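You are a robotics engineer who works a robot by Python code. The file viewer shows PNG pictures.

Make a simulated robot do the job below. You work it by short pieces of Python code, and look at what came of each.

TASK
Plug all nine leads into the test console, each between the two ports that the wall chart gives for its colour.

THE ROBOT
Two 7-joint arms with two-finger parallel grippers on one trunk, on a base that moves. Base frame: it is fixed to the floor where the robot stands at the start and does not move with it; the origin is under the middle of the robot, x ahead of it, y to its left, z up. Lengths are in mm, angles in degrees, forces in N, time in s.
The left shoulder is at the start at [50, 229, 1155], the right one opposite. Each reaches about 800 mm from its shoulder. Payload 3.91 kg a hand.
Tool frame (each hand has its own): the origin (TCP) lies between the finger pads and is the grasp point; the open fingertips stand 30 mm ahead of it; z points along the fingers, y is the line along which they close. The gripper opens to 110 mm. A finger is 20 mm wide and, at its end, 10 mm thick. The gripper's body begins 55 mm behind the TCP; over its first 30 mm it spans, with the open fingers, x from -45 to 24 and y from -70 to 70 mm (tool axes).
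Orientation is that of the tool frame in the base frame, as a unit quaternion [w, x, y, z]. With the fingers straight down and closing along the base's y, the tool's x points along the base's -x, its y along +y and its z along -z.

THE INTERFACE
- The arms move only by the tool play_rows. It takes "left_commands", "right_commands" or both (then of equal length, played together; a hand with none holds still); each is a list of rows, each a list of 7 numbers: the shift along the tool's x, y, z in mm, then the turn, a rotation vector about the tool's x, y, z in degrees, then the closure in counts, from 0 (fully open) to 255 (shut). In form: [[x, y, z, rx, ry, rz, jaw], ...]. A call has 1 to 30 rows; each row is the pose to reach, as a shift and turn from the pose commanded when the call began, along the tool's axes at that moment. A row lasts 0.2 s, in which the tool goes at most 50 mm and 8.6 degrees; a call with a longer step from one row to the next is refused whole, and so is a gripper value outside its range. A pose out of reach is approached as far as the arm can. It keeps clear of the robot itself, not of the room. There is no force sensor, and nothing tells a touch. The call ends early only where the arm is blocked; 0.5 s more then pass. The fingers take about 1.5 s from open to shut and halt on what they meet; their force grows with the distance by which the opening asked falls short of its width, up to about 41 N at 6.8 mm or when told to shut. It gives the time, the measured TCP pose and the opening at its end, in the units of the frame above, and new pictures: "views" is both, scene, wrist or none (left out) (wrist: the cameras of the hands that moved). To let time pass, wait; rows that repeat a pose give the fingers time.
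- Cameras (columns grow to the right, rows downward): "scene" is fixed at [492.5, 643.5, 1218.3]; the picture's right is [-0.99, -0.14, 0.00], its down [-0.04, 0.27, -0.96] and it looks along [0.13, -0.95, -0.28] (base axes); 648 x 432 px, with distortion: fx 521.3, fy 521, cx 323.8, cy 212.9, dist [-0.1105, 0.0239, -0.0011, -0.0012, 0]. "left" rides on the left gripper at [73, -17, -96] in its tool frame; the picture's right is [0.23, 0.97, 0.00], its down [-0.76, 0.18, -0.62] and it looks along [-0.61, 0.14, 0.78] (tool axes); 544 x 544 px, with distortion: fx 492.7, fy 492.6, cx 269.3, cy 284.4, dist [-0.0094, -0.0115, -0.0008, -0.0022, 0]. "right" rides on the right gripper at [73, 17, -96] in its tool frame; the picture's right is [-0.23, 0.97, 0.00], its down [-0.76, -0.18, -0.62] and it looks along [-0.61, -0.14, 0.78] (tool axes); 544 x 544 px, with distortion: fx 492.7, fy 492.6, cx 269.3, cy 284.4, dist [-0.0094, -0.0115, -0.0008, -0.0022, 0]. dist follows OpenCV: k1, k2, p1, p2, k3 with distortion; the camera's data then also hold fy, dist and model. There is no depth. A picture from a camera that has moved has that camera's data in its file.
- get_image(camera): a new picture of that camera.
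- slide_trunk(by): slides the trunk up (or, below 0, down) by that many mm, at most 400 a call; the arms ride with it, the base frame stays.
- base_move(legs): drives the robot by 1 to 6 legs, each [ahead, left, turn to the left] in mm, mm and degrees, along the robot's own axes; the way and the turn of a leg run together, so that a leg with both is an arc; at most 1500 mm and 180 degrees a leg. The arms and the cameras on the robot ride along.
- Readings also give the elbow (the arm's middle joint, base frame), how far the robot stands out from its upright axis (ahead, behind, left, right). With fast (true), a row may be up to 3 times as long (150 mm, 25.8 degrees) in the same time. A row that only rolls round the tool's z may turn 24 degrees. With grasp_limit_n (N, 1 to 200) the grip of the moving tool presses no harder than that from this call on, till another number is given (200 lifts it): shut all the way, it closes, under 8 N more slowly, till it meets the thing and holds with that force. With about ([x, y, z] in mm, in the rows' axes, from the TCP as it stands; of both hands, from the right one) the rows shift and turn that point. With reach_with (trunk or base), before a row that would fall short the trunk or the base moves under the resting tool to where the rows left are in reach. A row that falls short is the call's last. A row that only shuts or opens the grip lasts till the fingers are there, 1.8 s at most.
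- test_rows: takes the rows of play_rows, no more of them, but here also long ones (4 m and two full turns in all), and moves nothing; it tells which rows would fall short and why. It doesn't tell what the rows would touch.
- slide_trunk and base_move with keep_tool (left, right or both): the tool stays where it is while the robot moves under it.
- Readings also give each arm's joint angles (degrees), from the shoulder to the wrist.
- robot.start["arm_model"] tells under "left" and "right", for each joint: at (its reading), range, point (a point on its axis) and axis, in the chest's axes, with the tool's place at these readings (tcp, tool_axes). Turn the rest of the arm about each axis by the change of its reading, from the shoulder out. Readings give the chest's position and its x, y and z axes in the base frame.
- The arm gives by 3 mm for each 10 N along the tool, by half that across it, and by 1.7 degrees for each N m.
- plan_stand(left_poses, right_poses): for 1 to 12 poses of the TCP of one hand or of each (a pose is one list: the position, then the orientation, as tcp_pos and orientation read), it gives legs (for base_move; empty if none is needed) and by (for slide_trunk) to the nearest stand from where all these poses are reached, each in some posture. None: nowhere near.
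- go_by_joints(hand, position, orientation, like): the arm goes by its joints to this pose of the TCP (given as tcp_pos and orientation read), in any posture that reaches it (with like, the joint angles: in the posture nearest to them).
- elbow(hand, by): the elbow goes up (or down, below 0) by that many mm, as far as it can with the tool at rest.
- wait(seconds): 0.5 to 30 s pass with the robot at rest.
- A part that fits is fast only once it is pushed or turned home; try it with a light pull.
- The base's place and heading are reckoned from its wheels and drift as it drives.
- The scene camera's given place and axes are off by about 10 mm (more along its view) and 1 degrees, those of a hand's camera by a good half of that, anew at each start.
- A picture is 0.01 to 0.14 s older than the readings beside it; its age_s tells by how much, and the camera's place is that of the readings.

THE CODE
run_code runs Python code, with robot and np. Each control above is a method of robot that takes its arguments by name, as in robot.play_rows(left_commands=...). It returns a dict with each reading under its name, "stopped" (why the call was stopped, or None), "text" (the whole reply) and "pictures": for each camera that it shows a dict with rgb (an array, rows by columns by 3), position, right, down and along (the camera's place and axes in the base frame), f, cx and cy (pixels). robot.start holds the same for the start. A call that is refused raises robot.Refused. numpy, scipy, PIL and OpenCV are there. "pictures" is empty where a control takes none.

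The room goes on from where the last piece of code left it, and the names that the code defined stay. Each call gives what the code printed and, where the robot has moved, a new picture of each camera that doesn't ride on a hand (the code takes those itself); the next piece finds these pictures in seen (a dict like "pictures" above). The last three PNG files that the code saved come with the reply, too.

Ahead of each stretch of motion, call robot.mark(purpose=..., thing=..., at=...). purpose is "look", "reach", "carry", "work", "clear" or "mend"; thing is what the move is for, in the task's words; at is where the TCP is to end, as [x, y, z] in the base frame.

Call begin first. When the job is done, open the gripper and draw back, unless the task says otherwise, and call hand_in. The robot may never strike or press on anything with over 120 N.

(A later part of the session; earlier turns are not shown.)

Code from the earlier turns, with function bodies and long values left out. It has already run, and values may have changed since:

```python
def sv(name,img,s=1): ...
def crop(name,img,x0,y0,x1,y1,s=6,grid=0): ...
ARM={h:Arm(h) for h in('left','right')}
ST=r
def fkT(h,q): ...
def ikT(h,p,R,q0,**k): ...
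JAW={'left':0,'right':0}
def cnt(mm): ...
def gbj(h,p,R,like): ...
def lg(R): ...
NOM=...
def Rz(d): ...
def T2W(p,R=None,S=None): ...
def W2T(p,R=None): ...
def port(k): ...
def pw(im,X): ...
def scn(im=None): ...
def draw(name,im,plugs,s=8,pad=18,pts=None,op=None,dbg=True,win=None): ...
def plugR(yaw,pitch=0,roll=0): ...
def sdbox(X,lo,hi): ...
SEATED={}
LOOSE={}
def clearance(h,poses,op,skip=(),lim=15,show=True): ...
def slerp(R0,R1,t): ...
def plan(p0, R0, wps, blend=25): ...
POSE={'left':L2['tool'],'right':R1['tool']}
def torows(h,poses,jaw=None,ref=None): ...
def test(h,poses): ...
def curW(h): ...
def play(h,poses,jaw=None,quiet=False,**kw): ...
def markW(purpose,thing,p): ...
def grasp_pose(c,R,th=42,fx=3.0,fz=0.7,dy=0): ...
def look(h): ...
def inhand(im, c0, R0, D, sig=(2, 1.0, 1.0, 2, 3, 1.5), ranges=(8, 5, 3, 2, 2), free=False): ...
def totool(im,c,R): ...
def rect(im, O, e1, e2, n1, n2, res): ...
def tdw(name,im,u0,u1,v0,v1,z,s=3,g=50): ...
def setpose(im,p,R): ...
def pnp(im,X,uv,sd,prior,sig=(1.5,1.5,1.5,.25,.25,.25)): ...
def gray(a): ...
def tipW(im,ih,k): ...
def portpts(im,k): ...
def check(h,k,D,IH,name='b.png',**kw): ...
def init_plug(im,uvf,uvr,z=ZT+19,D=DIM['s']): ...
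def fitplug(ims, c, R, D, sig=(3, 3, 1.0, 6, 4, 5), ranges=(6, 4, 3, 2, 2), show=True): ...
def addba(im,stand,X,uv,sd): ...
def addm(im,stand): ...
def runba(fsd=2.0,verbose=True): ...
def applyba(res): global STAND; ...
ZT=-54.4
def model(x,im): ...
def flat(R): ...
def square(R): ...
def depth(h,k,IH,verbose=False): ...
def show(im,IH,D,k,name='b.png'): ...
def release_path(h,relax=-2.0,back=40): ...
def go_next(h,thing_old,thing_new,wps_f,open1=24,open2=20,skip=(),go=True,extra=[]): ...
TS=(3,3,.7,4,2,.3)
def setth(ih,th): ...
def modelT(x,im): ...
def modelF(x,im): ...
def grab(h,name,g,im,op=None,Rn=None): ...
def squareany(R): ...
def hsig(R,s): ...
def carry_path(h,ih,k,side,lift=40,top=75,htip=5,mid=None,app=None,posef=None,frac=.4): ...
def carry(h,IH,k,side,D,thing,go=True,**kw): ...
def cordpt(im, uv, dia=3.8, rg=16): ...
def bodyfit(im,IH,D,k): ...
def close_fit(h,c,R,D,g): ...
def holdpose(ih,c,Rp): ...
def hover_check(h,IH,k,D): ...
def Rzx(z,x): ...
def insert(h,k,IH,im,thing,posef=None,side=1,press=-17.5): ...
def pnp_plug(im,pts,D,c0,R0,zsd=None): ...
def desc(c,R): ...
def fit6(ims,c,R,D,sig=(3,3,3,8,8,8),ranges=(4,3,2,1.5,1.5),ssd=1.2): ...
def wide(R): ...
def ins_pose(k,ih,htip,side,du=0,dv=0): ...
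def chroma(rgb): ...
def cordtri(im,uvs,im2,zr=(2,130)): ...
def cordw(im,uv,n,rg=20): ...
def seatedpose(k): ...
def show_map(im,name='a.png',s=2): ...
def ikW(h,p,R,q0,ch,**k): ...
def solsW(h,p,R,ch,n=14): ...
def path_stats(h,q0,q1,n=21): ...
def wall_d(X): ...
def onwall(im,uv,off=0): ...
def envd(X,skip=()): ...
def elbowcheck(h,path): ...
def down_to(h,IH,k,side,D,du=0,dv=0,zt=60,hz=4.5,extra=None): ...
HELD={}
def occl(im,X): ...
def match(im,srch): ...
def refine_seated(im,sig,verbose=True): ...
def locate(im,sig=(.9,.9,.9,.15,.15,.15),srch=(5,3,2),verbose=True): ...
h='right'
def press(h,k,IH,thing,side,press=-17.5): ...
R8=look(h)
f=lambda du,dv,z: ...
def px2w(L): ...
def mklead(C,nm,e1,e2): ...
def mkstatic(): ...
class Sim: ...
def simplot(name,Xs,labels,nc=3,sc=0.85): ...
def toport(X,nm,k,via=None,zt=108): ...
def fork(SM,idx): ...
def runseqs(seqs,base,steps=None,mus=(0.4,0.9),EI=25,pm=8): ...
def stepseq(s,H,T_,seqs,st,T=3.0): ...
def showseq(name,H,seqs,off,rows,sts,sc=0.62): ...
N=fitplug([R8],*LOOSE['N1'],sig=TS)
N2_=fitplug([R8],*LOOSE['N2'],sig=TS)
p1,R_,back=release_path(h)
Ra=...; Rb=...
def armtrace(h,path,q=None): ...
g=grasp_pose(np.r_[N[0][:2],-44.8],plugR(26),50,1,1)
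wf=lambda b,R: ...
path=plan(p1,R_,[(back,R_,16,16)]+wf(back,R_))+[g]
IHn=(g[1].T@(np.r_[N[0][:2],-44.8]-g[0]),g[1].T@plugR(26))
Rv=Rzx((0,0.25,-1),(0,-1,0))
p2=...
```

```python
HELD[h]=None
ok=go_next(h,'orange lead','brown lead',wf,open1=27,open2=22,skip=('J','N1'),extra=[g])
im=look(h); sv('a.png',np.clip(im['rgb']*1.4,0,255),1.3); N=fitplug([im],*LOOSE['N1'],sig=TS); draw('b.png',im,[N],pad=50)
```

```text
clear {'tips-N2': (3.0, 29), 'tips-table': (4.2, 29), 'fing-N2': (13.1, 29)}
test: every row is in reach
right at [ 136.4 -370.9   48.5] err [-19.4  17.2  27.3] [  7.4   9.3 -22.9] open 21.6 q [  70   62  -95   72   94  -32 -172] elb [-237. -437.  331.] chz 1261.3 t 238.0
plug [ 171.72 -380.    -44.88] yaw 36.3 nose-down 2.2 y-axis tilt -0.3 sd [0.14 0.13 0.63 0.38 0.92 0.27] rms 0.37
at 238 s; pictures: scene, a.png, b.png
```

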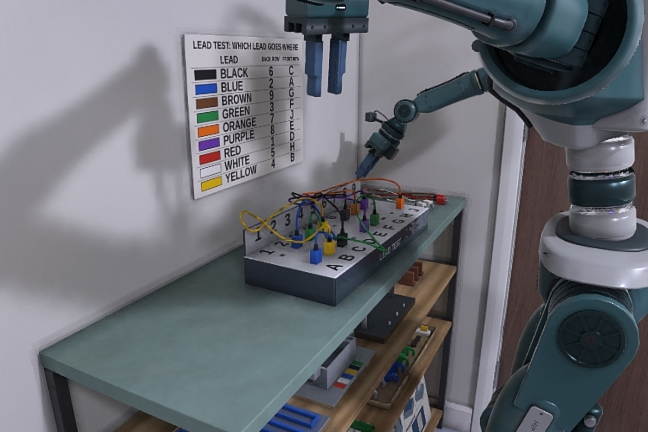

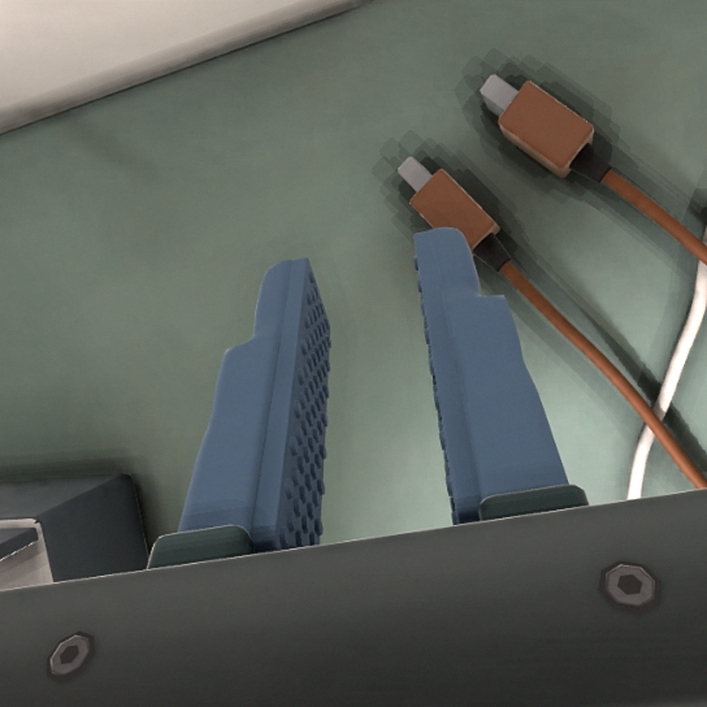

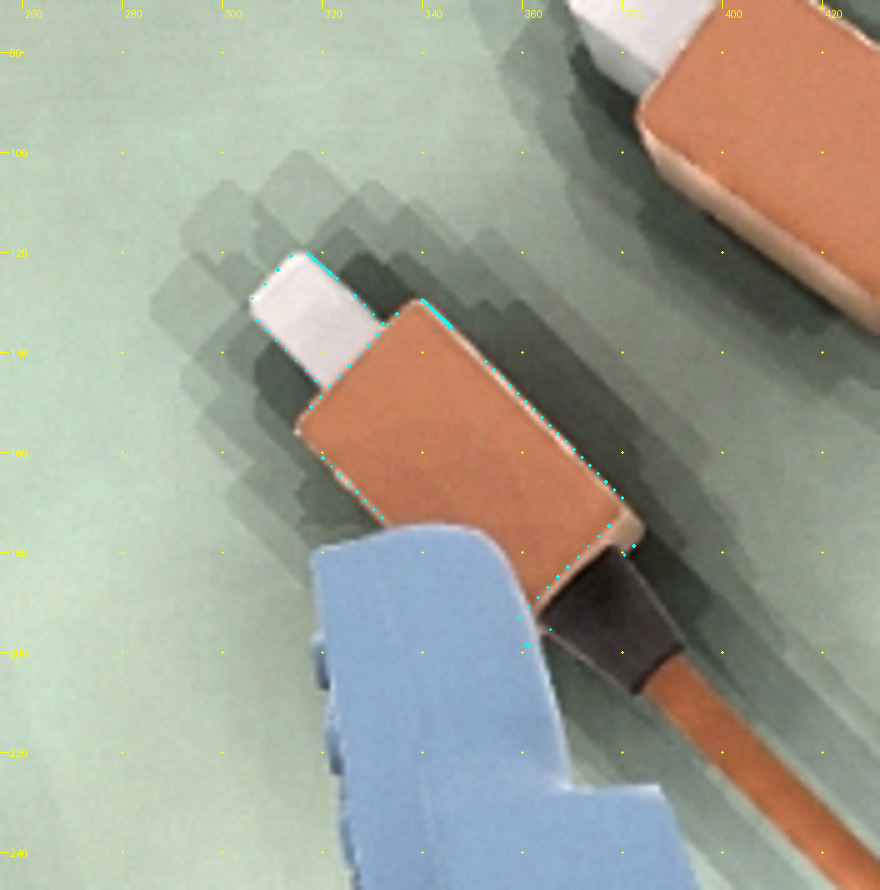

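```python
print(robot.test_rows(right_commands=[[0,0,0,0,0,0,JAW[h]]])['text'][:400])
POSE[h]=im['tool']; LOOSE['N1']=N; cN=np.r_[N[0][:2],-44.9]
print(POSE[h][1].round(2), np.degrees(np.arctan2(POSE[h][1][1,0],POSE[h][1][0,0])))
for th,yw in ((50,26),(48,24),(46,24),(46,22),(44,22)):
    g=grasp_pose(cN,plugR(yw),th,1.5,1)
    for lagz in (0,):
        path=plan(*POSE[h],[(g[0]+[0,0,28],g[1],12,10),(*g,10)]); print(th,yw,len(path),end=' '); test(h,path)
```

```text
every row is in reach
[[ 0.84  0.04  0.54]
 [-0.05 -0.99  0.16]
 [ 0.53 -0.16 -0.83]] -3.478670034800678
50 26 7 test: right hand would fall short: row 1, 2, 3, 4, 5, 6, 7 (row 1: joint 7 at its end (1 is at the shoulder); short by 11.0 mm and 6.0 degrees; another posture of the arm reaches the last pose; with reach_with the robot looks for a place from which the rows are in reach)
48 24 7 test: right hand would fall short: row 1, 2, 3, 4, 5, 6, 7 (row 1: joint 7 at its end (1 is at the shoulder); short by 11.0 mm and 5.0 degrees; another posture of the arm reaches the last pose; with reach_with the robot looks for a place from which the rows are in reach)
46 24 7 test: right hand would fall short: row 1, 2, 3, 4, 5, 6, 7 (row 1: joint 7 at its end (1 is at the shoulder); short by 11.0 mm and 6.0 degrees; another posture of the arm reaches the last pose; with reach_with the robot looks for a place from which the rows are in reach)
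46 22 7 test: right hand would fall short: row 1, 2, 3, 4, 5, 6, 7 (row 1: joint 7 at its end (1 is at the shoulder); short by 11.0 mm and 5.0 degrees; another posture of the arm reaches the last pose; with reach_with the robot looks for a place from which the rows are in reach)
44 22 7 test: right hand would fall short: row 1, 2, 3, 4, 5, 6, 7 (row 1: joint 7 at its end (1 is at the shoulder); short by 11.0 mm and 5.0 degrees; another posture of the arm reaches the last pose; with reach_with the robot looks for a place from which the rows are in reach)
at 238 s; pictures: scene
```

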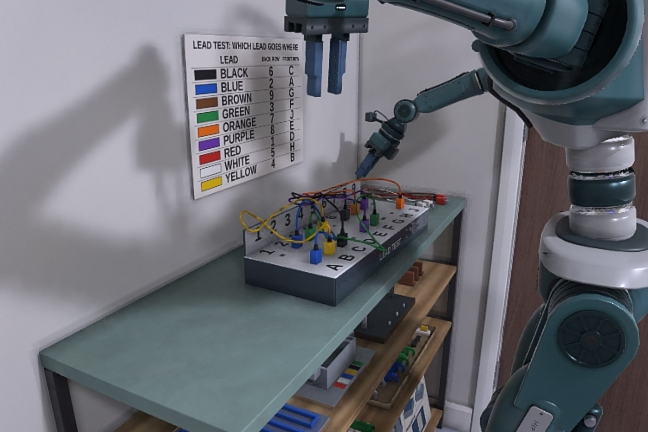

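```python
q0=np.array(ST['right_joint angles']); print(q0)
def scanposture(p,R,dz=0,n=60,lim=2):
    A=ARM[h];out=[]
    for i in range(n):
        q=q0+np.random.uniform(-1,1,7)*[50,25,50,10,60,25,10];q=np.clip(q,A.rng[:,0]+3,A.rng[:,1]-3)
        q,e=ikT(h,*W2T(p-[0,0,dz],R),q,lim=lim)
        if np.max(np.abs(e))<0.5: out.append(np.r_[q,T2W(fkT(h,q)[2][3])+[0,0,dz]])
    out=np.array(out); 
    if len(out): out=out[np.argsort(out[:,-1])]; print(out[np.linspace(0,len(out)-1,min(7,len(out))).astype(int)].round())
for th,yw in ((50,26),(46,24)):
    g=grasp_pose(cN,plugR(yw),th,1.5,1)
    for dz in (0,-110): print(th,yw,dz); scanposture(*g,dz)
```

```text
[  70.3   62.2  -95.2   72.4   93.5  -32.  -172.3]
50 26 0
[[  35.   39.  -21.   47. -104.   51.  -53. -235. -361.  195.]
 [  42.   47.  -49.   47.  -82.   41.  -53. -230. -387.  230.]
 [  57.   51.  -86.   47.  -50.   31.  -61. -212. -399.  274.]
 [  64.   51. -101.   47.  -34.   28.  -67. -202. -399.  290.]
 [  71.   49. -119.   47.  -13.   26.  -78. -188. -394.  308.]
 [  75.   47. -129.   47.    2.   25.  -86. -178. -388.  318.]
 [  78.   46. -136.   47.   12.   26.  -91. -171. -383.  324.]]
50 26 -110
46 24 0
[[  39.   48.  -47.   49.  -78.   36.  -54. -242. -391.  225.]
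 [  48.   51.  -69.   49.  -59.   30.  -59. -231. -402.  252.]
 [  53.   52.  -81.   49.  -48.   27.  -63. -224. -404.  266.]
 [  56.   53.  -88.   49.  -40.   25.  -67. -219. -405.  274.]
 [  61.   52.  -97.   49.  -29.   24.  -72. -212. -404.  284.]
 [  74.   49. -127.   49.   11.   22.  -95. -186. -394.  314.]
 [  79.   45. -143.   49.   35.   25. -108. -169. -382.  328.]]
46 24 -110
at 238 s; pictures: none, as the robot has not moved
```

```python
g=grasp_pose(cN,plugR(30),47,1.2,1); pre=(g[0]+[0,0,50],g[1])
def fkW(h,q):
    p,R,_=fkT(h,q); o=T2W(p,R); return o
print(fkW(h,q0)[0],curW(h)[0])
for qs in ([57,51,-86,55,-50,25,-61],[68,51,-108,55,-20,20,-75],[78,47,-130,55,20,20,-100],[82,47,-138,55,40,20,-120]):
    q1,e=ikT(h,*W2T(*pre),np.array(qs,float)); ps=[fkW(h,q0+(q1-q0)*t) for t in np.linspace(0,1,15)]
    P=np.array([p for p,R in ps]); print(q1.round(),np.round(np.max(np.abs(e)),2),'zmin %.0f'%P[:,2].min(),'mid',P[7].round(), 'elbow wall',min((wall_d(T2W(fkT(h,q0+(q1-q0)*t)[2][3]))-73)[0] for t in np.linspace(0,1,9)).round()); clearance(h,ps,22,lim=40)
```

```text
[ 136.2  -371.84   48.14] [ 136.42 -370.89   48.48]
[ 61.  57. -85.  54. -49.  34. -62.] 0.15 zmin 28 mid [ 215. -413.  110.] elbow wall 43.0
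clear {'tips-wall': (-4.8, 8), 'fing-wall': (17.0, 8), 'tips-N1': (34.5, 14), 'tips-N2': (36.5, 14)}
[  74.   56. -112.   54.  -23.   29.  -75.] 0.13 zmin 28 mid [ 203. -419.   84.] elbow wall 43.0
clear {'tips-wall': (7.2, 9), 'fing-wall': (27.5, 9), 'tips-N1': (34.5, 14), 'tips-N2': (36.4, 14)}
[  87.   50. -142.   54.   14.   28.  -95.] 0.0 zmin 28 mid [ 188. -410.   50.] elbow wall 43.0
clear {'tips-wall': (20.9, 9), 'tips-N1': (34.5, 14), 'tips-N2': (36.4, 14), 'fing-wall': (39.7, 9)}
[  84.   52. -133.   54.    2.   28.  -89.] 0.01 zmin 28 mid [ 193. -415.   61.] elbow wall 43.0
clear {'tips-wall': (16.5, 9), 'tips-N1': (34.5, 14), 'fing-wall': (35.7, 9), 'tips-N2': (36.4, 14)}
at 238 s; pictures: none, as the robot has not moved
```

```python
pre=(g[0]+[-12,-4,50],g[1]); q1,e=ikT(h,*W2T(*pre),np.array([85,50,-137,55,12,25,-95.])); ps=[fkW(h,q0+(q1-q0)*t) for t in np.linspace(0,1,15)]
print(q1.round(),np.max(np.abs(e))); b=clearance(h,ps,22,lim=40)
if min(v[0] for v in b.values())>18:
    markW('reach','brown lead',g[0]); r=gbj(h,*W2T(*pre),q1); print(r['stopped'])
    im=look(h); POSE[h]=im['tool']; N=fitplug([im],*LOOSE['N1'],sig=TS); draw('b.png',im,[N],pad=50); sv('a.png',np.clip(im['rgb']*1.4,0,255),1.3)
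```

```text
[  87.   53. -140.   57.   10.   27.  -95.] 0.004761866497137574
clear {'tips-wall': (26.9, 9), 'tips-N1': (35.1, 14), 'tips-N2': (38.4, 14)}
right p [ 812.6 -543.3  902. ] open 21.6 q [  86   54 -136   58    6   26  -92] elb [ 472. -559. 1232.] chest z 1260.8 stopped None t 240.8
None
plug [ 171.57 -380.03  -44.44] yaw 35.4 nose-down 1.6 y-axis tilt -0.6 sd [0.17 0.17 0.62 0.33 1.1  0.25] rms 0.29
at 241 s; pictures: scene, b.png, a.png
```

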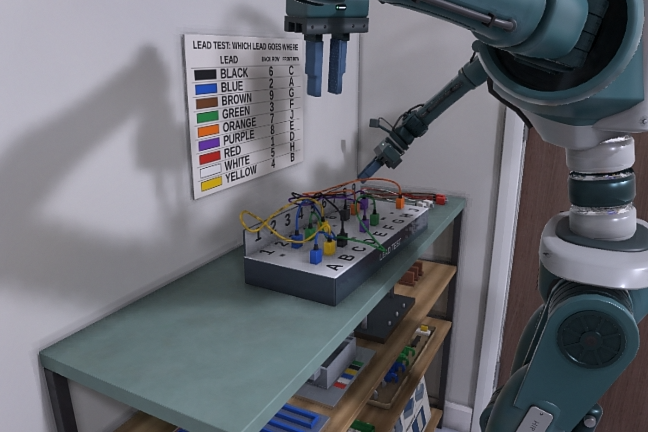

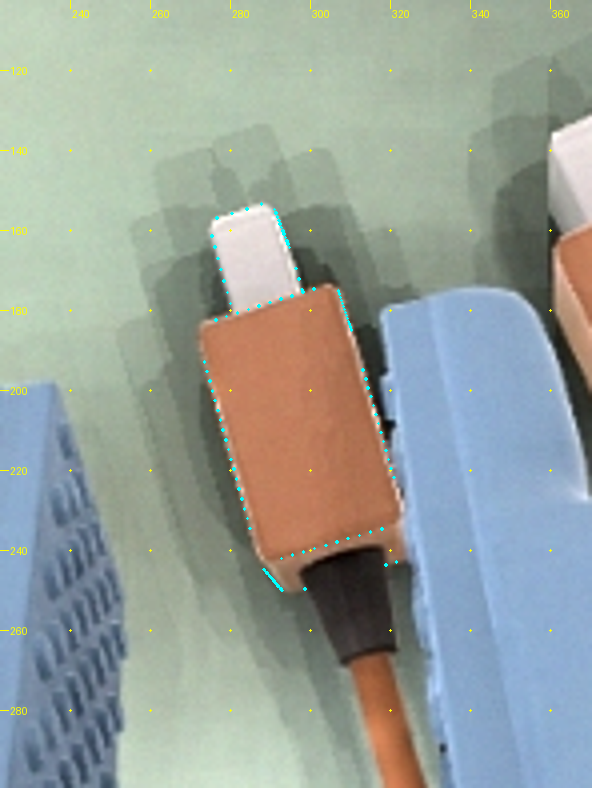

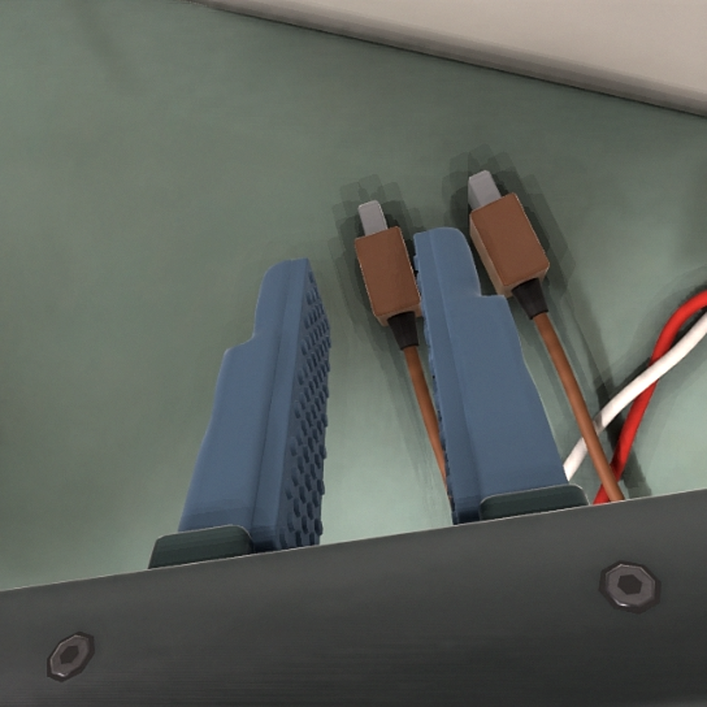

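```python
cN=np.r_[N[0][:2],-44.7]; LOOSE['N1']=(cN,plugR(31),N[2]); g=grasp_pose(cN,plugR(31),47,1.5,1)
r=test(h,plan(*POSE[h],[(g[0]+[0,0,20],g[1],14,6),(*g,10)]))
if 'every row' in r['text']: im2,IH=grab(h,'N1',g,im); D=N[2]
```

```text
test: every row is in reach
clear {'tips-table': (3.9, 4), 'tips-N2': (6.2, 4), 'fing-N2': (12.4, 4)}
right at [ 155.2 -388.6  -21.7] err [-0.1  1.1  0. ] [ 0.3  0.1 -0. ] open 12.8 q [  71   47 -125   41    6   32  -95] elb [-179. -385.  304.] chz 1261.7 t 242.9
nominal [-1.78  0.05 29.71]
inhand corr [ 0.06 -0.02 -0.52  0.01  0.98  0.19] sd [0.21 0.15 0.58 0.4  0.8  0.41] rms 0.25 | centre [-2.09  0.07 30.13] tip [13.74 -0.   45.4 ] theta 46.0
at 243 s; pictures: scene, b.png
```

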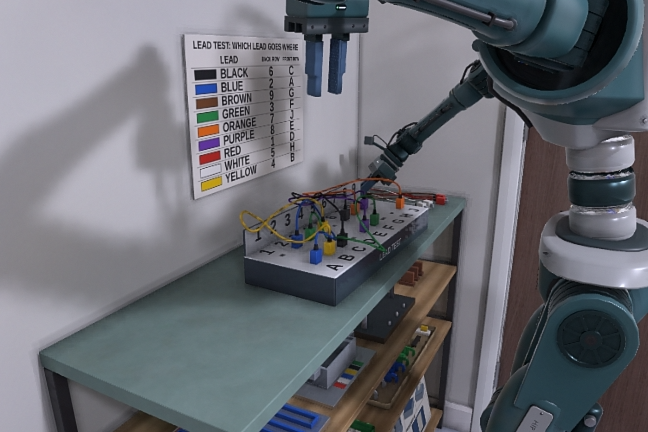

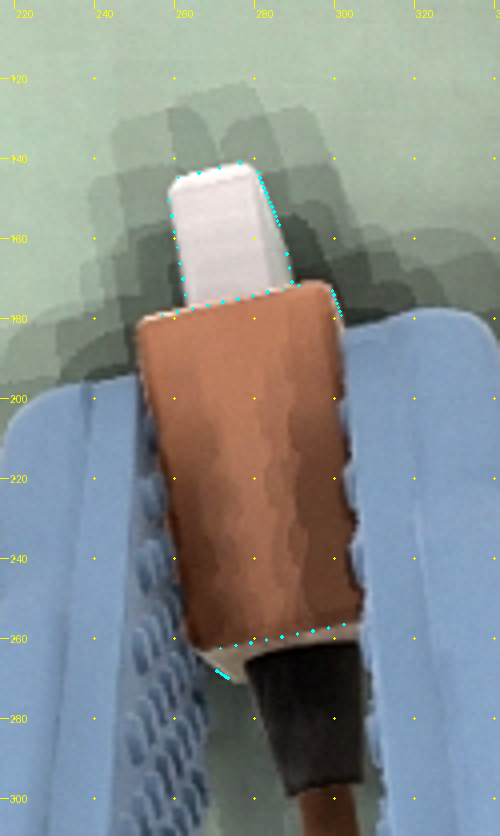

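```python
IH=(IH[0]+IH[1][:,2]*0.2,IH[1]); LOOSE.pop('N1'); POSE[h]=curW(h); k='9'; p,R=POSE[h]
def wristsum(h,path):
    t=armtrace(h,path);Q=np.array([x[3] for x in t]);print('q5 %d..%d q6 %d..%d q7 %d..%d q3 %d..%d q4 %d..%d maxstep %d err %.1f elbow-wall %d fore %d'%(Q[:,4].min(),Q[:,4].max(),Q[:,5].min(),Q[:,5].max(),Q[:,6].min(),Q[:,6].max(),Q[:,2].min(),Q[:,2].max(),Q[:,3].min(),Q[:,3].max(),np.abs(np.diff(Q,axis=0)).max(),max(x[4] for x in t),min(x[0] for x in t),min(x[1] for x in t)),Q[-1]);return Q
Rv=Rzx((0,0.45,-1),(0,-1,0))
for Rm in (slerp(R,Rv,0.5),Rzx((0.35,0.7,-1),(1,-0.7,0)),Rzx((0.3,0.9,-1),(1,-0.7,0))):
    path=plan(p,R,[(p+[-3,0,45],R,18,20),(np.array([95,-320,105.]),Rm,35,45),(port(k)+[0,-28,118],Rv,35)])
    rest=plan(*path[-1],[(*ins_pose(k,IH,45,-1),25),(*ins_pose(k,IH,-17,-1),15)])
    Q=wristsum(h,path+rest); clearance(h,path,13); test(h,path+rest)
```

```text
q5 -62..4 q6 21..53 q7 -93..99 q3 -145..-126 q4 46..91 maxstep 24 err 0.1 elbow-wall 54 fore 52 [  83.   52. -126.   72.  -19.   52.   67.]
clear {}
test: every row is in reach
q5 -45..4 q6 29..53 q7 -93..100 q3 -145..-126 q4 46..91 maxstep 14 err 0.0 elbow-wall 55 fore 52 [  83.   52. -126.   72.  -19.   52.   67.]
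clear {}
test: every row is in reach
q5 -45..4 q6 30..53 q7 -93..101 q3 -144..-125 q4 46..91 maxstep 14 err 0.0 elbow-wall 57 fore 52 [  82.   52. -125.   72.  -20.   52.   67.]
clear {}
test: every row is in reach
at 243 s; pictures: scene
```

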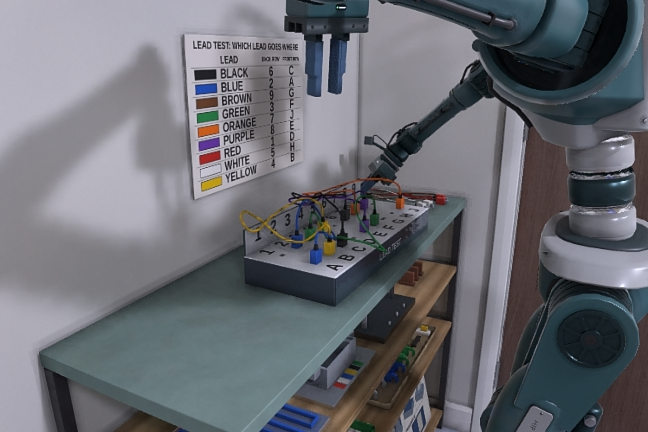

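```python
def playx(h,path,jaw=None,quiet=False):
    r=play(h,path,jaw,quiet=quiet); p,R=curW(h)
    if np.linalg.norm(p-POSE[h][0])>5 or np.linalg.norm(lg(R.T@POSE[h][1]))>3:
        print('FELL SHORT:',r['text'][-500:]); POSE[h]=curW(h); return False
    return True
Rm=Rzx((0.35,0.7,-1),(1,-0.7,0))
path=plan(p,R,[(p+[-3,0,45],R,18,20),(np.array([95,-320,105.]),Rm,35,45),(port(k)+[0,-28,118],Rv,35)])
markW('carry','brown lead, to port 9',ins_pose(k,IH,4,-1)[0]); playx(h,path); im=look(h); locate(im); show_map(im)
```

```text
right at [  34.1 -225.4  119.1] err [-1.  -0.9  1.1] [-0.3  0.1  0.2] open 12.8 q [ 102   58 -124   91  -59   56  108] elb [-212. -424.  416.] chz 1265.8 t 247.2
locate [ 0.12 -1.22 -0.4   0.06  0.08 -0.01] sd [0.26 0.24 0.33 0.07 0.1  0.05] gB:0.3 gD:0.2 gE:0.1 gF:0.2 gG:0.1 pG:0.4 gH:0.2 pH:0.3 g1:0.3 g8:0.2 g9:0.3 p9:0.3
 +seated ['F', '8', 'J'] [-0.03 -1.36 -0.14  0.02  0.05 -0.05] sd [0.24 0.23 0.31]
at 248 s; pictures: scene, a.png
```

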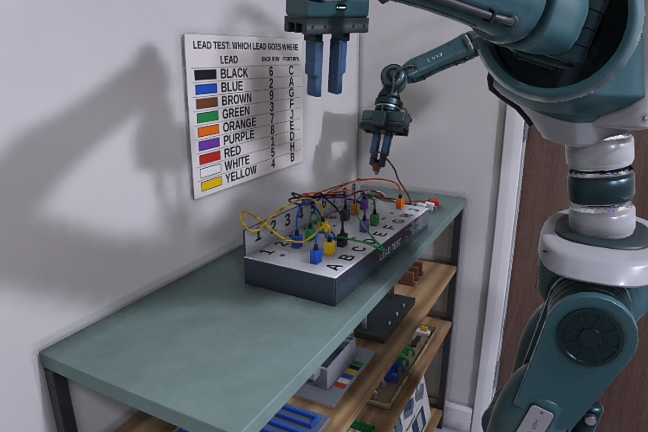

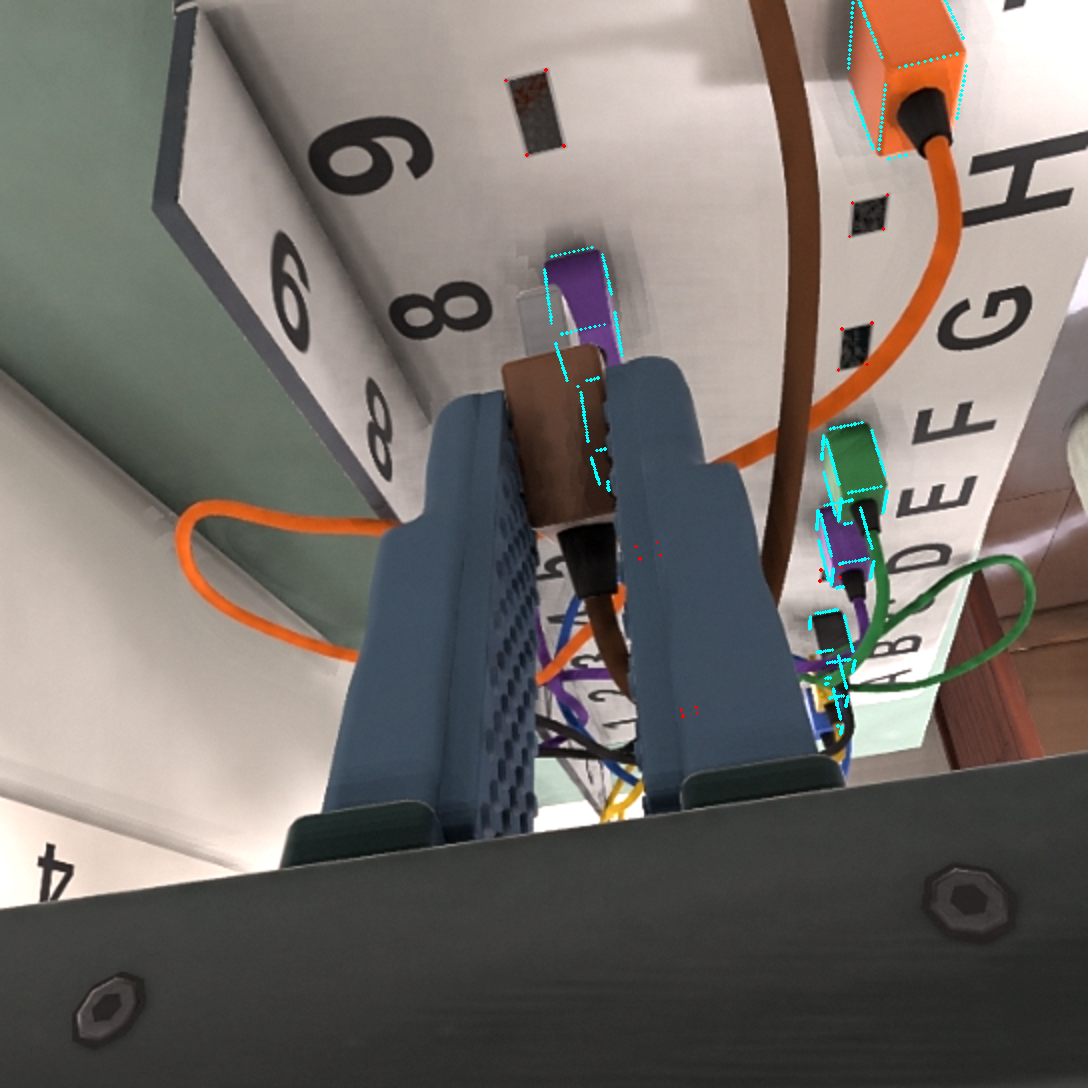

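```python
POSE[h]=im['tool']; im,ih=down_to(h,IH,k,-1,D,du=0,dv=-8,zt=45); HELD[h]=(IH,D)
```

```text
clear {'tips-console': (3.3, 6)}
test: every row is in reach
model elbow: wall 48 minz 343 end [-207. -419.  343.] [  78.   56. -113.   74.  -31.   55.   75.]
right at [  35.2 -217.2   45.1] err [-0.1  2.2 -0.8] [ 0.1 -0.  -0.2] open 12.8 q [  77   56 -112   75  -32   54   76] elb [-209. -418.  340.] chz 1265.8 t 249.4
locate [ 0.31 -0.85  0.1   0.07  0.05  0.08] sd [0.32 0.64 0.33 0.11 0.13 0.11] gD:0.3 gE:0.5 g8:0.2 g9:0.2
 +seated ['E', 'F', '8', 'J'] [-0.02 -1.37  0.1   0.05 -0.09  0.04] sd [0.21 0.39 0.2 ]
inhand corr [-0.12  0.11 -0.33 -0.09  0.58  0.41] sd [0.29 0.17 0.68 0.47 1.06 0.49] rms 0.33 | centre [-2.27 -0.04 30.13] tip [13.41 -0.27 45.57] theta 45.4
tip [0.73 0.91 3.48] refit [1.   1.46 3.61]
at 249 s; pictures: scene, b.png, a.png
```

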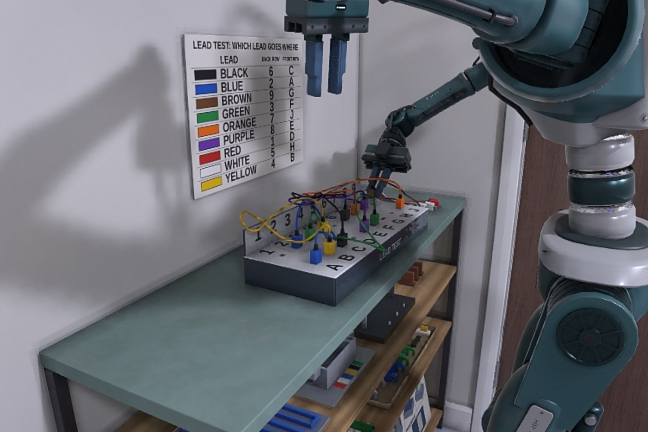

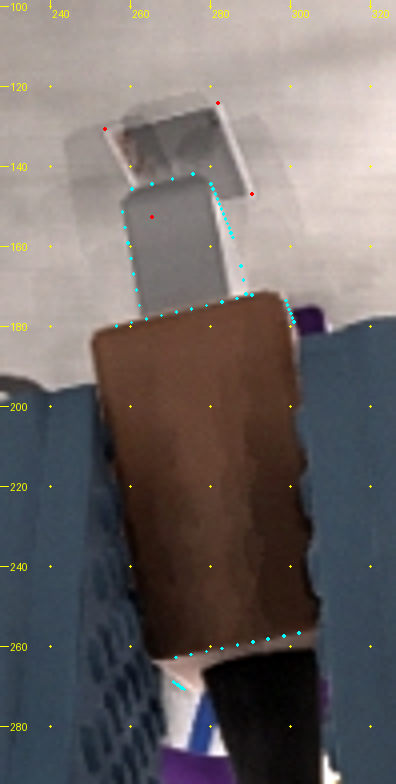

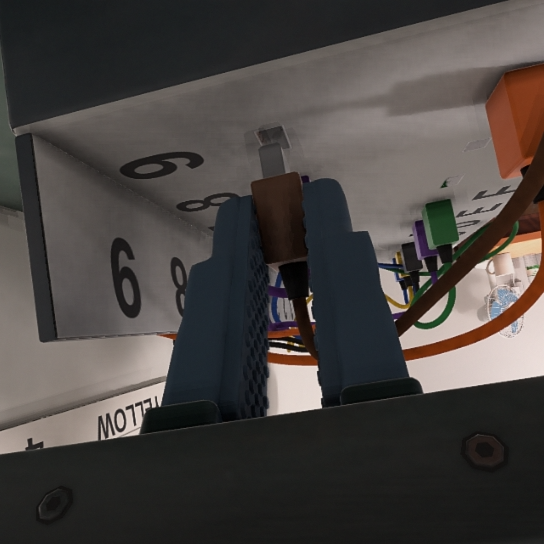

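```python
IH=((IH[0]+ih[0])/2,slerp(IH[1],ih[1],0.4)); HELD[h]=(IH,D)
ok,im=insert(h,k,IH,im,'brown lead',side=-1); show(im,IH,D,k); sv('a.png',im['rgb'],1.3)
s=scn(); crop('c.png',np.clip(s['rgb']*1.3,0,255),330,160,480,240,7,0)
```

```text
tip [-0.15  0.05 -2.64] cmd [-0. -0. -5.] nfeat 4 open 12.8
  tip [ -0.21   0.38 -10.25] cmd [ -0.   -0.  -17.5] nfeat 2 open 12.8
  tip [ -0.21   0.21 -10.25] cmd [-0.   -0.   -8.25] nfeat 1 open 12.8
HOLDS
at 252 s; pictures: scene, b.png, a.png, c.png
```

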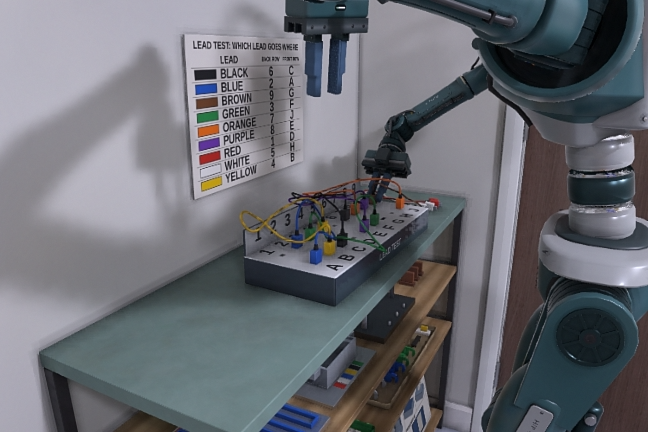

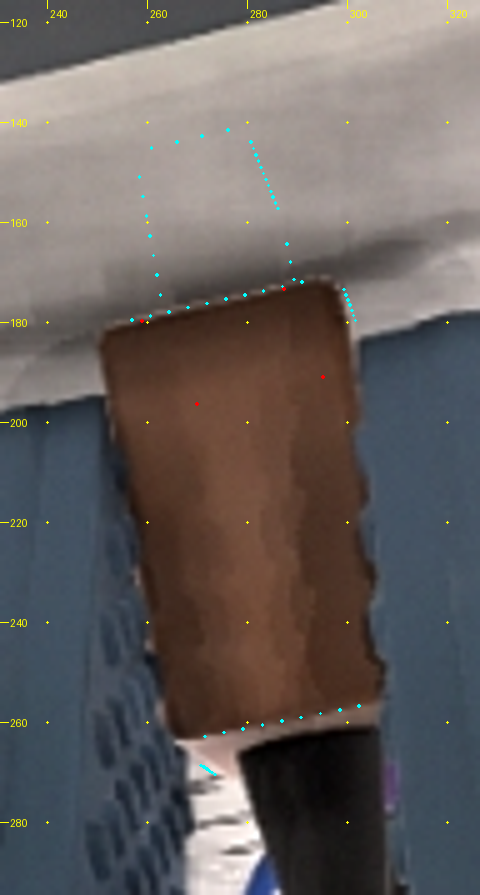

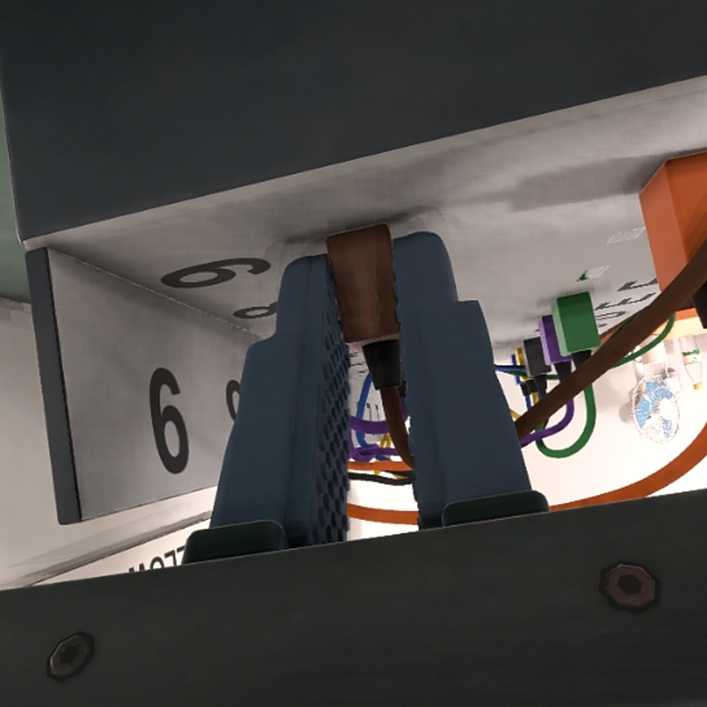

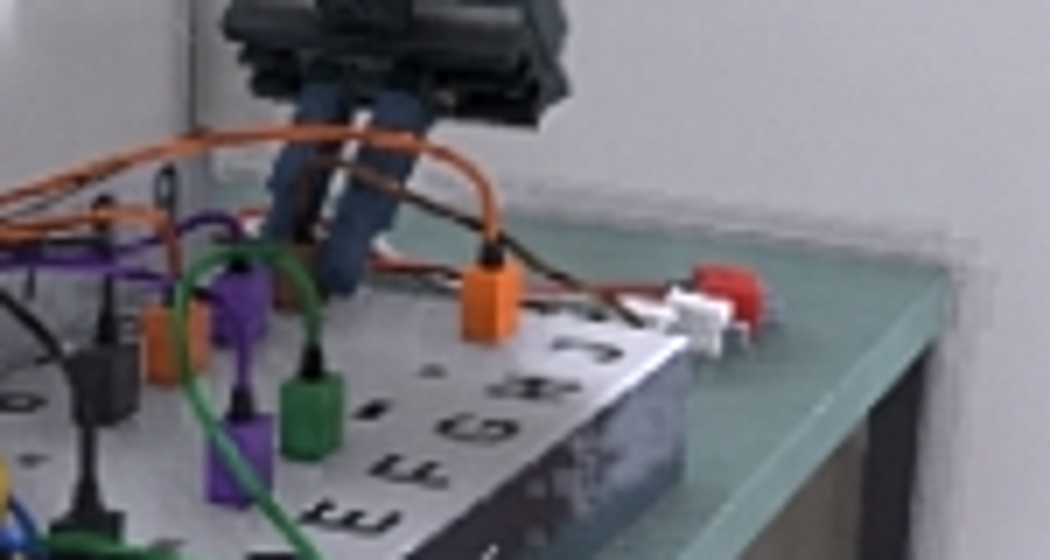

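```python
SEATED['9']='brown'
def campose(p,R,h='right'): t,Rn=NOM[h]; return p+R@t,R@Rn
def toolfromcam(pc,look_at,xhint,h='right'):
    t,Rn=NOM[h]; z=np.array(look_at,float)-pc; z/=np.linalg.norm(z); best=None
    R0=Rzx(z,(1,0.01,0.02))
    for a in range(0,360,2):
        Rc=R0@Rz(a); R=Rc@Rn.T; sc=R[:,0]@np.array(xhint,float)
        if best is None or sc>best[0]: best=(sc,R)
    R=best[1]; return np.array(pc,float)-R@t,R
p1,R_,back=release_path(h); pathb=plan(p1,R_,[(back,R_,16,16),(back+[-25,-30,60],R_,30)])
qb=armtrace(h,pathb)[-1][3]; print(qb)
for pc,xh in (((-70,-420,300),(-0.6,-1,0)),((-60,-410,290),(-1,-1,0)),((-90,-400,300),(-0.3,-1,0))):
    L=toolfromcam(np.array(pc,float),(75,-415,ZT),xh); q1,e=ikT(h,*W2T(*L),np.array([95,62,-120,110,40,-55,20.]))
    ps=[fkW(h,qb+(q1-qb)*t) for t in np.linspace(0,1,15)]; P=np.array([p for p,R in ps])
    print(L[0].round(),L[1][:,2].round(2),q1.round(),np.round(np.max(np.abs(e)),2),'zmin %.0f'%P[:,2].min(),'mid',P[7].round(),'elbow wall',min((wall_d(T2W(fkT(h,qb+(q1-qb)*t)[2][3]))-73)[0] for t in np.linspace(0,1,9)).round()); clearance(h,ps,22,lim=50)
```

```text
[  88.   69. -112.   82.  -37.   65.   81.]
[ -25. -419.  187.] [-0.11 -0.42 -0.9 ] [ 115.   70. -127.  100.   77.  -94.  -23.] 0.0 zmin 125 mid [ 187. -356.  239.] elbow wall 26.0
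clear {'tips-wall': (19.2, 7), 'fing-wall': (40.5, 7)}
[ -17. -412.  176.] [-0.21 -0.33 -0.92] [ 111.   66. -125.   93.   86.  -93.  -15.] 0.0 zmin 125 mid [ 197. -368.  228.] elbow wall 27.0
clear {'tips-wall': (9.5, 7), 'fing-wall': (30.7, 7)}
[ -40. -406.  189.] [ 0.02 -0.56 -0.83] [ 116.   73. -128.  113.   65.  -95.  -23.] 0.0 zmin 125 mid [ 169. -324.  236.] elbow wall 24.0
clear {'tips-wall': (35.2, 7)}
at 252 s; pictures: none, as the robot has not moved
```

```python
HELD[h]=None
RL=Rzx((0.58,0.36,-0.73),(1,-0.1,0.3)); pL=np.array([135,-385,170.]); print(campose(pL,RL)[0].round(),campose(pL,RL)[1][:,2].round(2))
Rm=Rzx((0.3,0.7,-0.8),(1,-0.9,0))
path=plan(p1,R_,[(back,R_,16,16),(np.array([70,-310,150.]),Rm,30,40),(pL,RL,30)])
Q=wristsum(h,path); clearance(h,path[:4],24,skip=('9',)); clearance(h,path[4:],100); r=test(h,path)
if 'every row' in r['text'] and Q[:,5].min()>15:
    markW('clear','brown lead',back); play(h,[(p1,R_)],cnt(23),quiet=True); play(h,path[:3],quiet=True)
    markW('reach','brown lead',pL); playx(h,path[3:],[cnt(23)]*3+[cnt(100)]*(len(path)-6))
    R9=look(h); sv('a.png',np.clip(R9['rgb']*1.3,0,255),1.6); tdw('b.png',R9,-120,250,-570,-200,ZT+4,s=2.7)
```

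```text
[ 139. -451.  273.] [-0.04  0.54 -0.84]
q5 -60..-32 q6 41..59 q7 -5..75 q3 -111..-98 q4 73..80 maxstep 7 err 0.0 elbow-wall 24 fore 38 [ 85.  71. -98.  75. -60.  41.  -5.]
clear {'tips-console': (14.6, 0)}
clear {}
test: every row is in reach
right at [ 134.3 -385.5  168.8] err [-0.7 -0.5 -1.2] [-0.1 -0.1  0.1] open 99.2 q [ 82  71 -94  75 -61  42  -5] elb [-269. -454.  372.] chz 1264.4 t 256.8
at 257 s; pictures: scene, a.png, b.png
```

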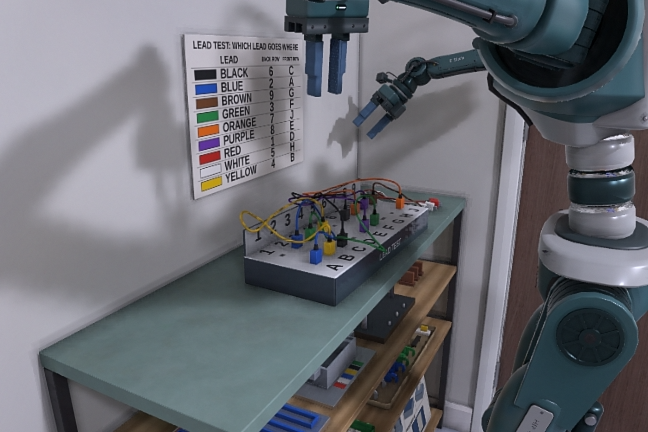

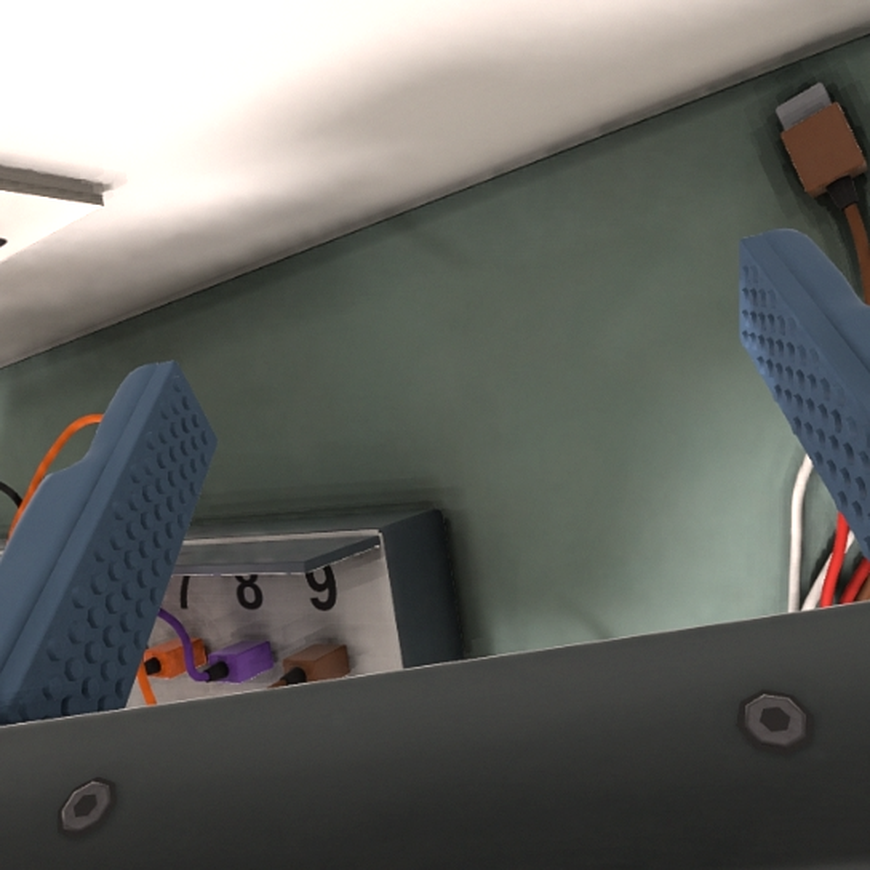

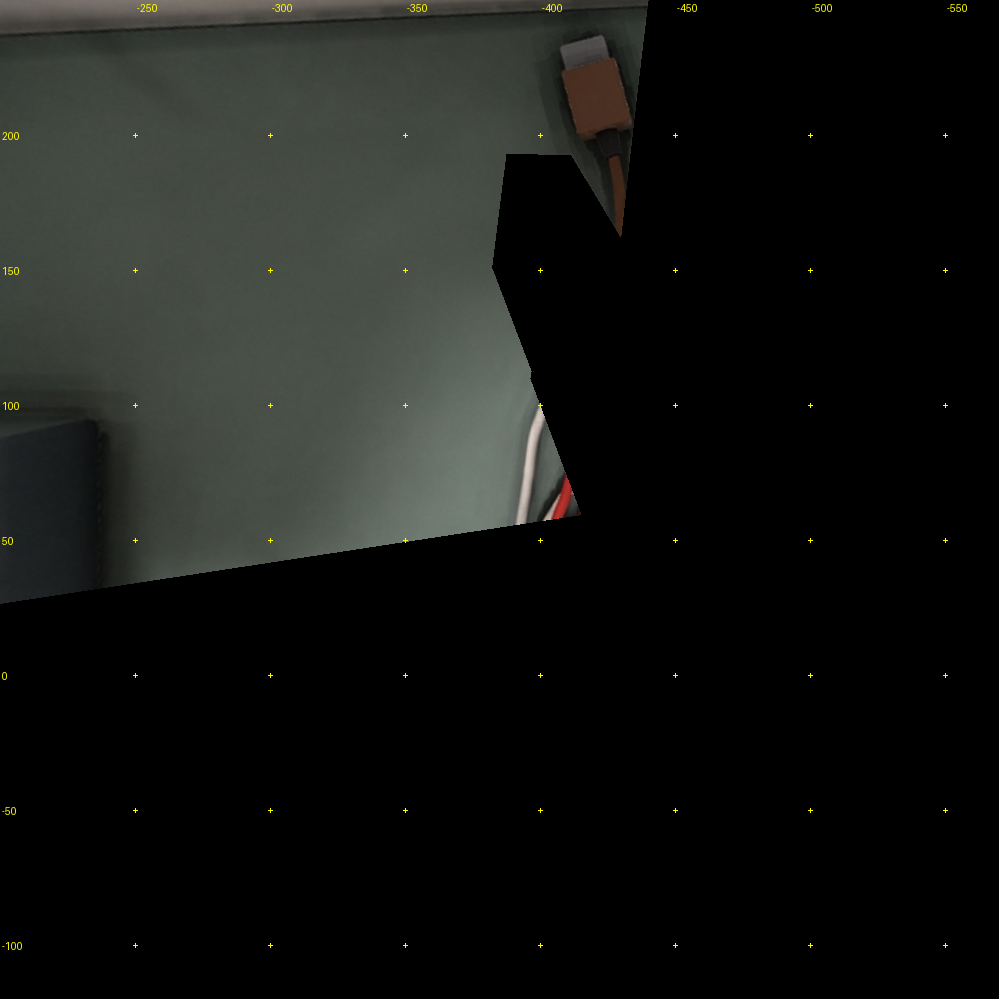

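```python
L=toolfromcam(np.array([45,-405,290.]),(85,-415,ZT),(1,0.1,0)); print(L[0].round(),L[1].round(2))
POSE[h]=curW(h); path=plan(*POSE[h],[(*L,30)]); Q=wristsum(h,path); clearance(h,path,100); r=test(h,path)
if 'every row' in r['text'] and Q[:,5].min()>12:
    markW('look','brown, white and red leads',L[0]); playx(h,path)
    R9=look(h); sv('a.png',np.clip(R9['rgb']*1.3,0,255),1.6); tdw('b.png',R9,-120,250,-570,-200,ZT+4,s=2.7)
```

```text
[  61. -409.  169.] [[ 0.72 -0.04  0.7 ]
 [ 0.09 -0.99 -0.14]
 [ 0.69  0.17 -0.7 ]]
q5 -133..-74 q6 36..42 q7 4..43 q3 -105..-98 q4 83..108 maxstep 16 err 0.1 elbow-wall 22 fore 32 [  89.   85. -105.  108. -133.   42.   43.]
clear {}
test: every row is in reach
right at [  60.3 -407.8  170.1] err [-0.3  1.4  0.7] [ 0.2  0.1 -0.2] open 99.2 q [  86   85 -102  108 -133   42   43] elb [-345. -478.  384.] chz 1264.4 t 258.3
at 258 s; pictures: scene, a.png, b.png
```

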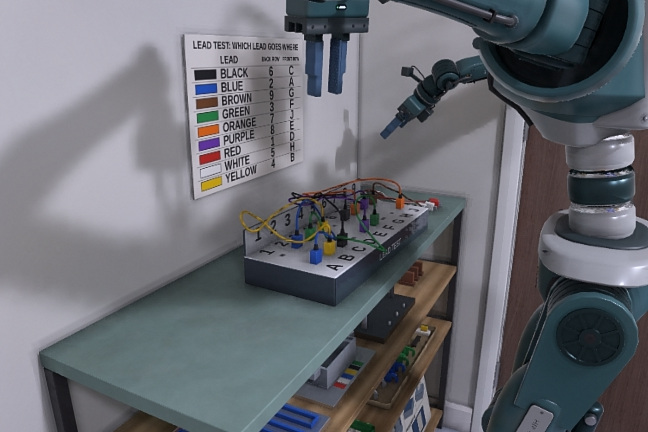

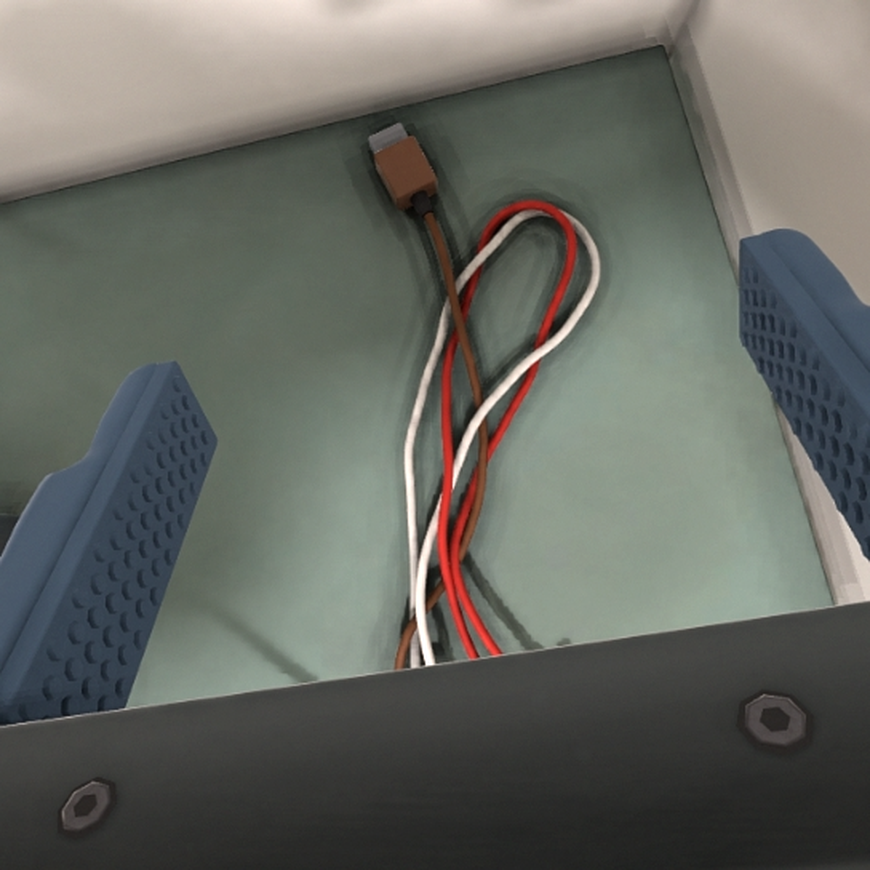

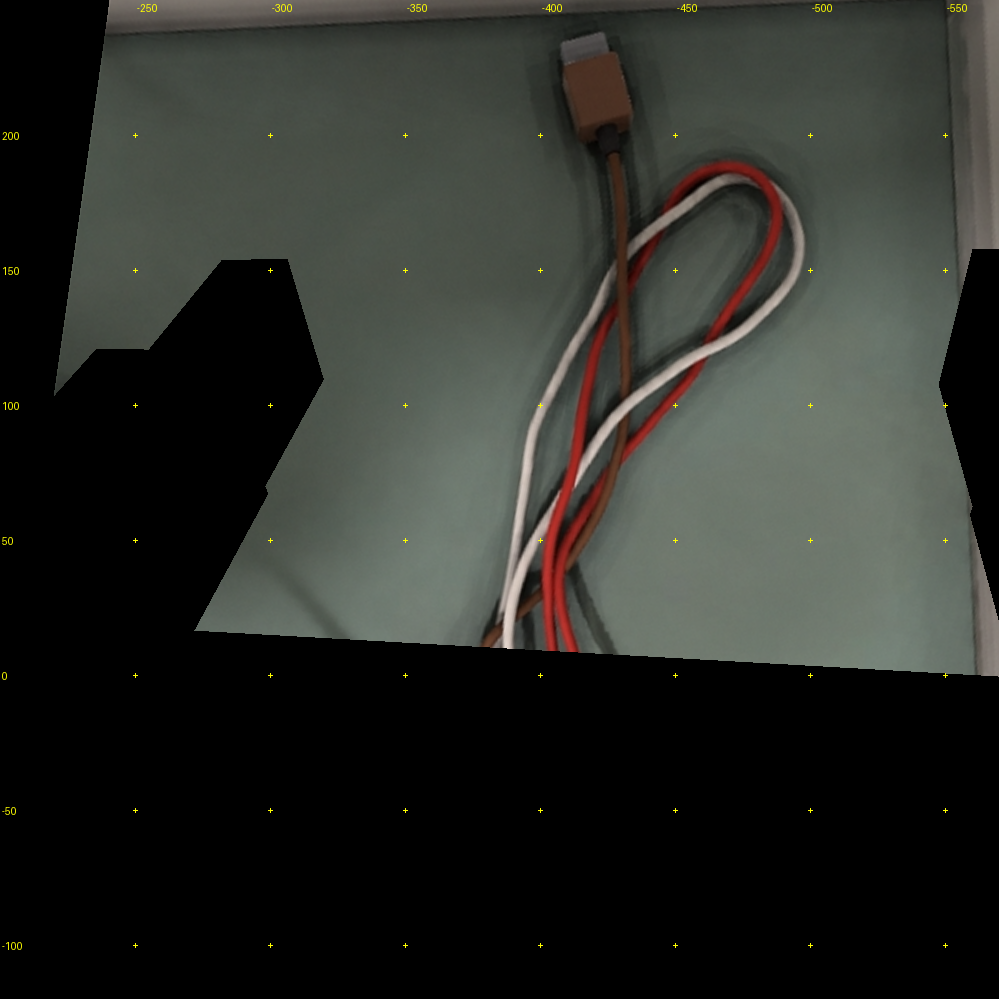

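```python
ss=[scn() for _ in range(4)]; s=ss[0]; s['rgb']=np.mean([x['rgb'] for x in ss],0)
crop('a.png',np.clip(s['rgb']*1.25,0,255),350,170,460,230,9,10)
for nm in ('W1','W2','R1','R2'): print(nm,pw(s,LOOSE[nm][0][None]).round(1))
il=look('left'); sv('b.png',il['rgb'])
```

```text
W1 [[420.5 205.3]]
W2 [[426.9 203.1]]
R1 [[439.9 199.8]]
R2 [[439.3 196.9]]
at 258 s; pictures: a.png, b.png
```

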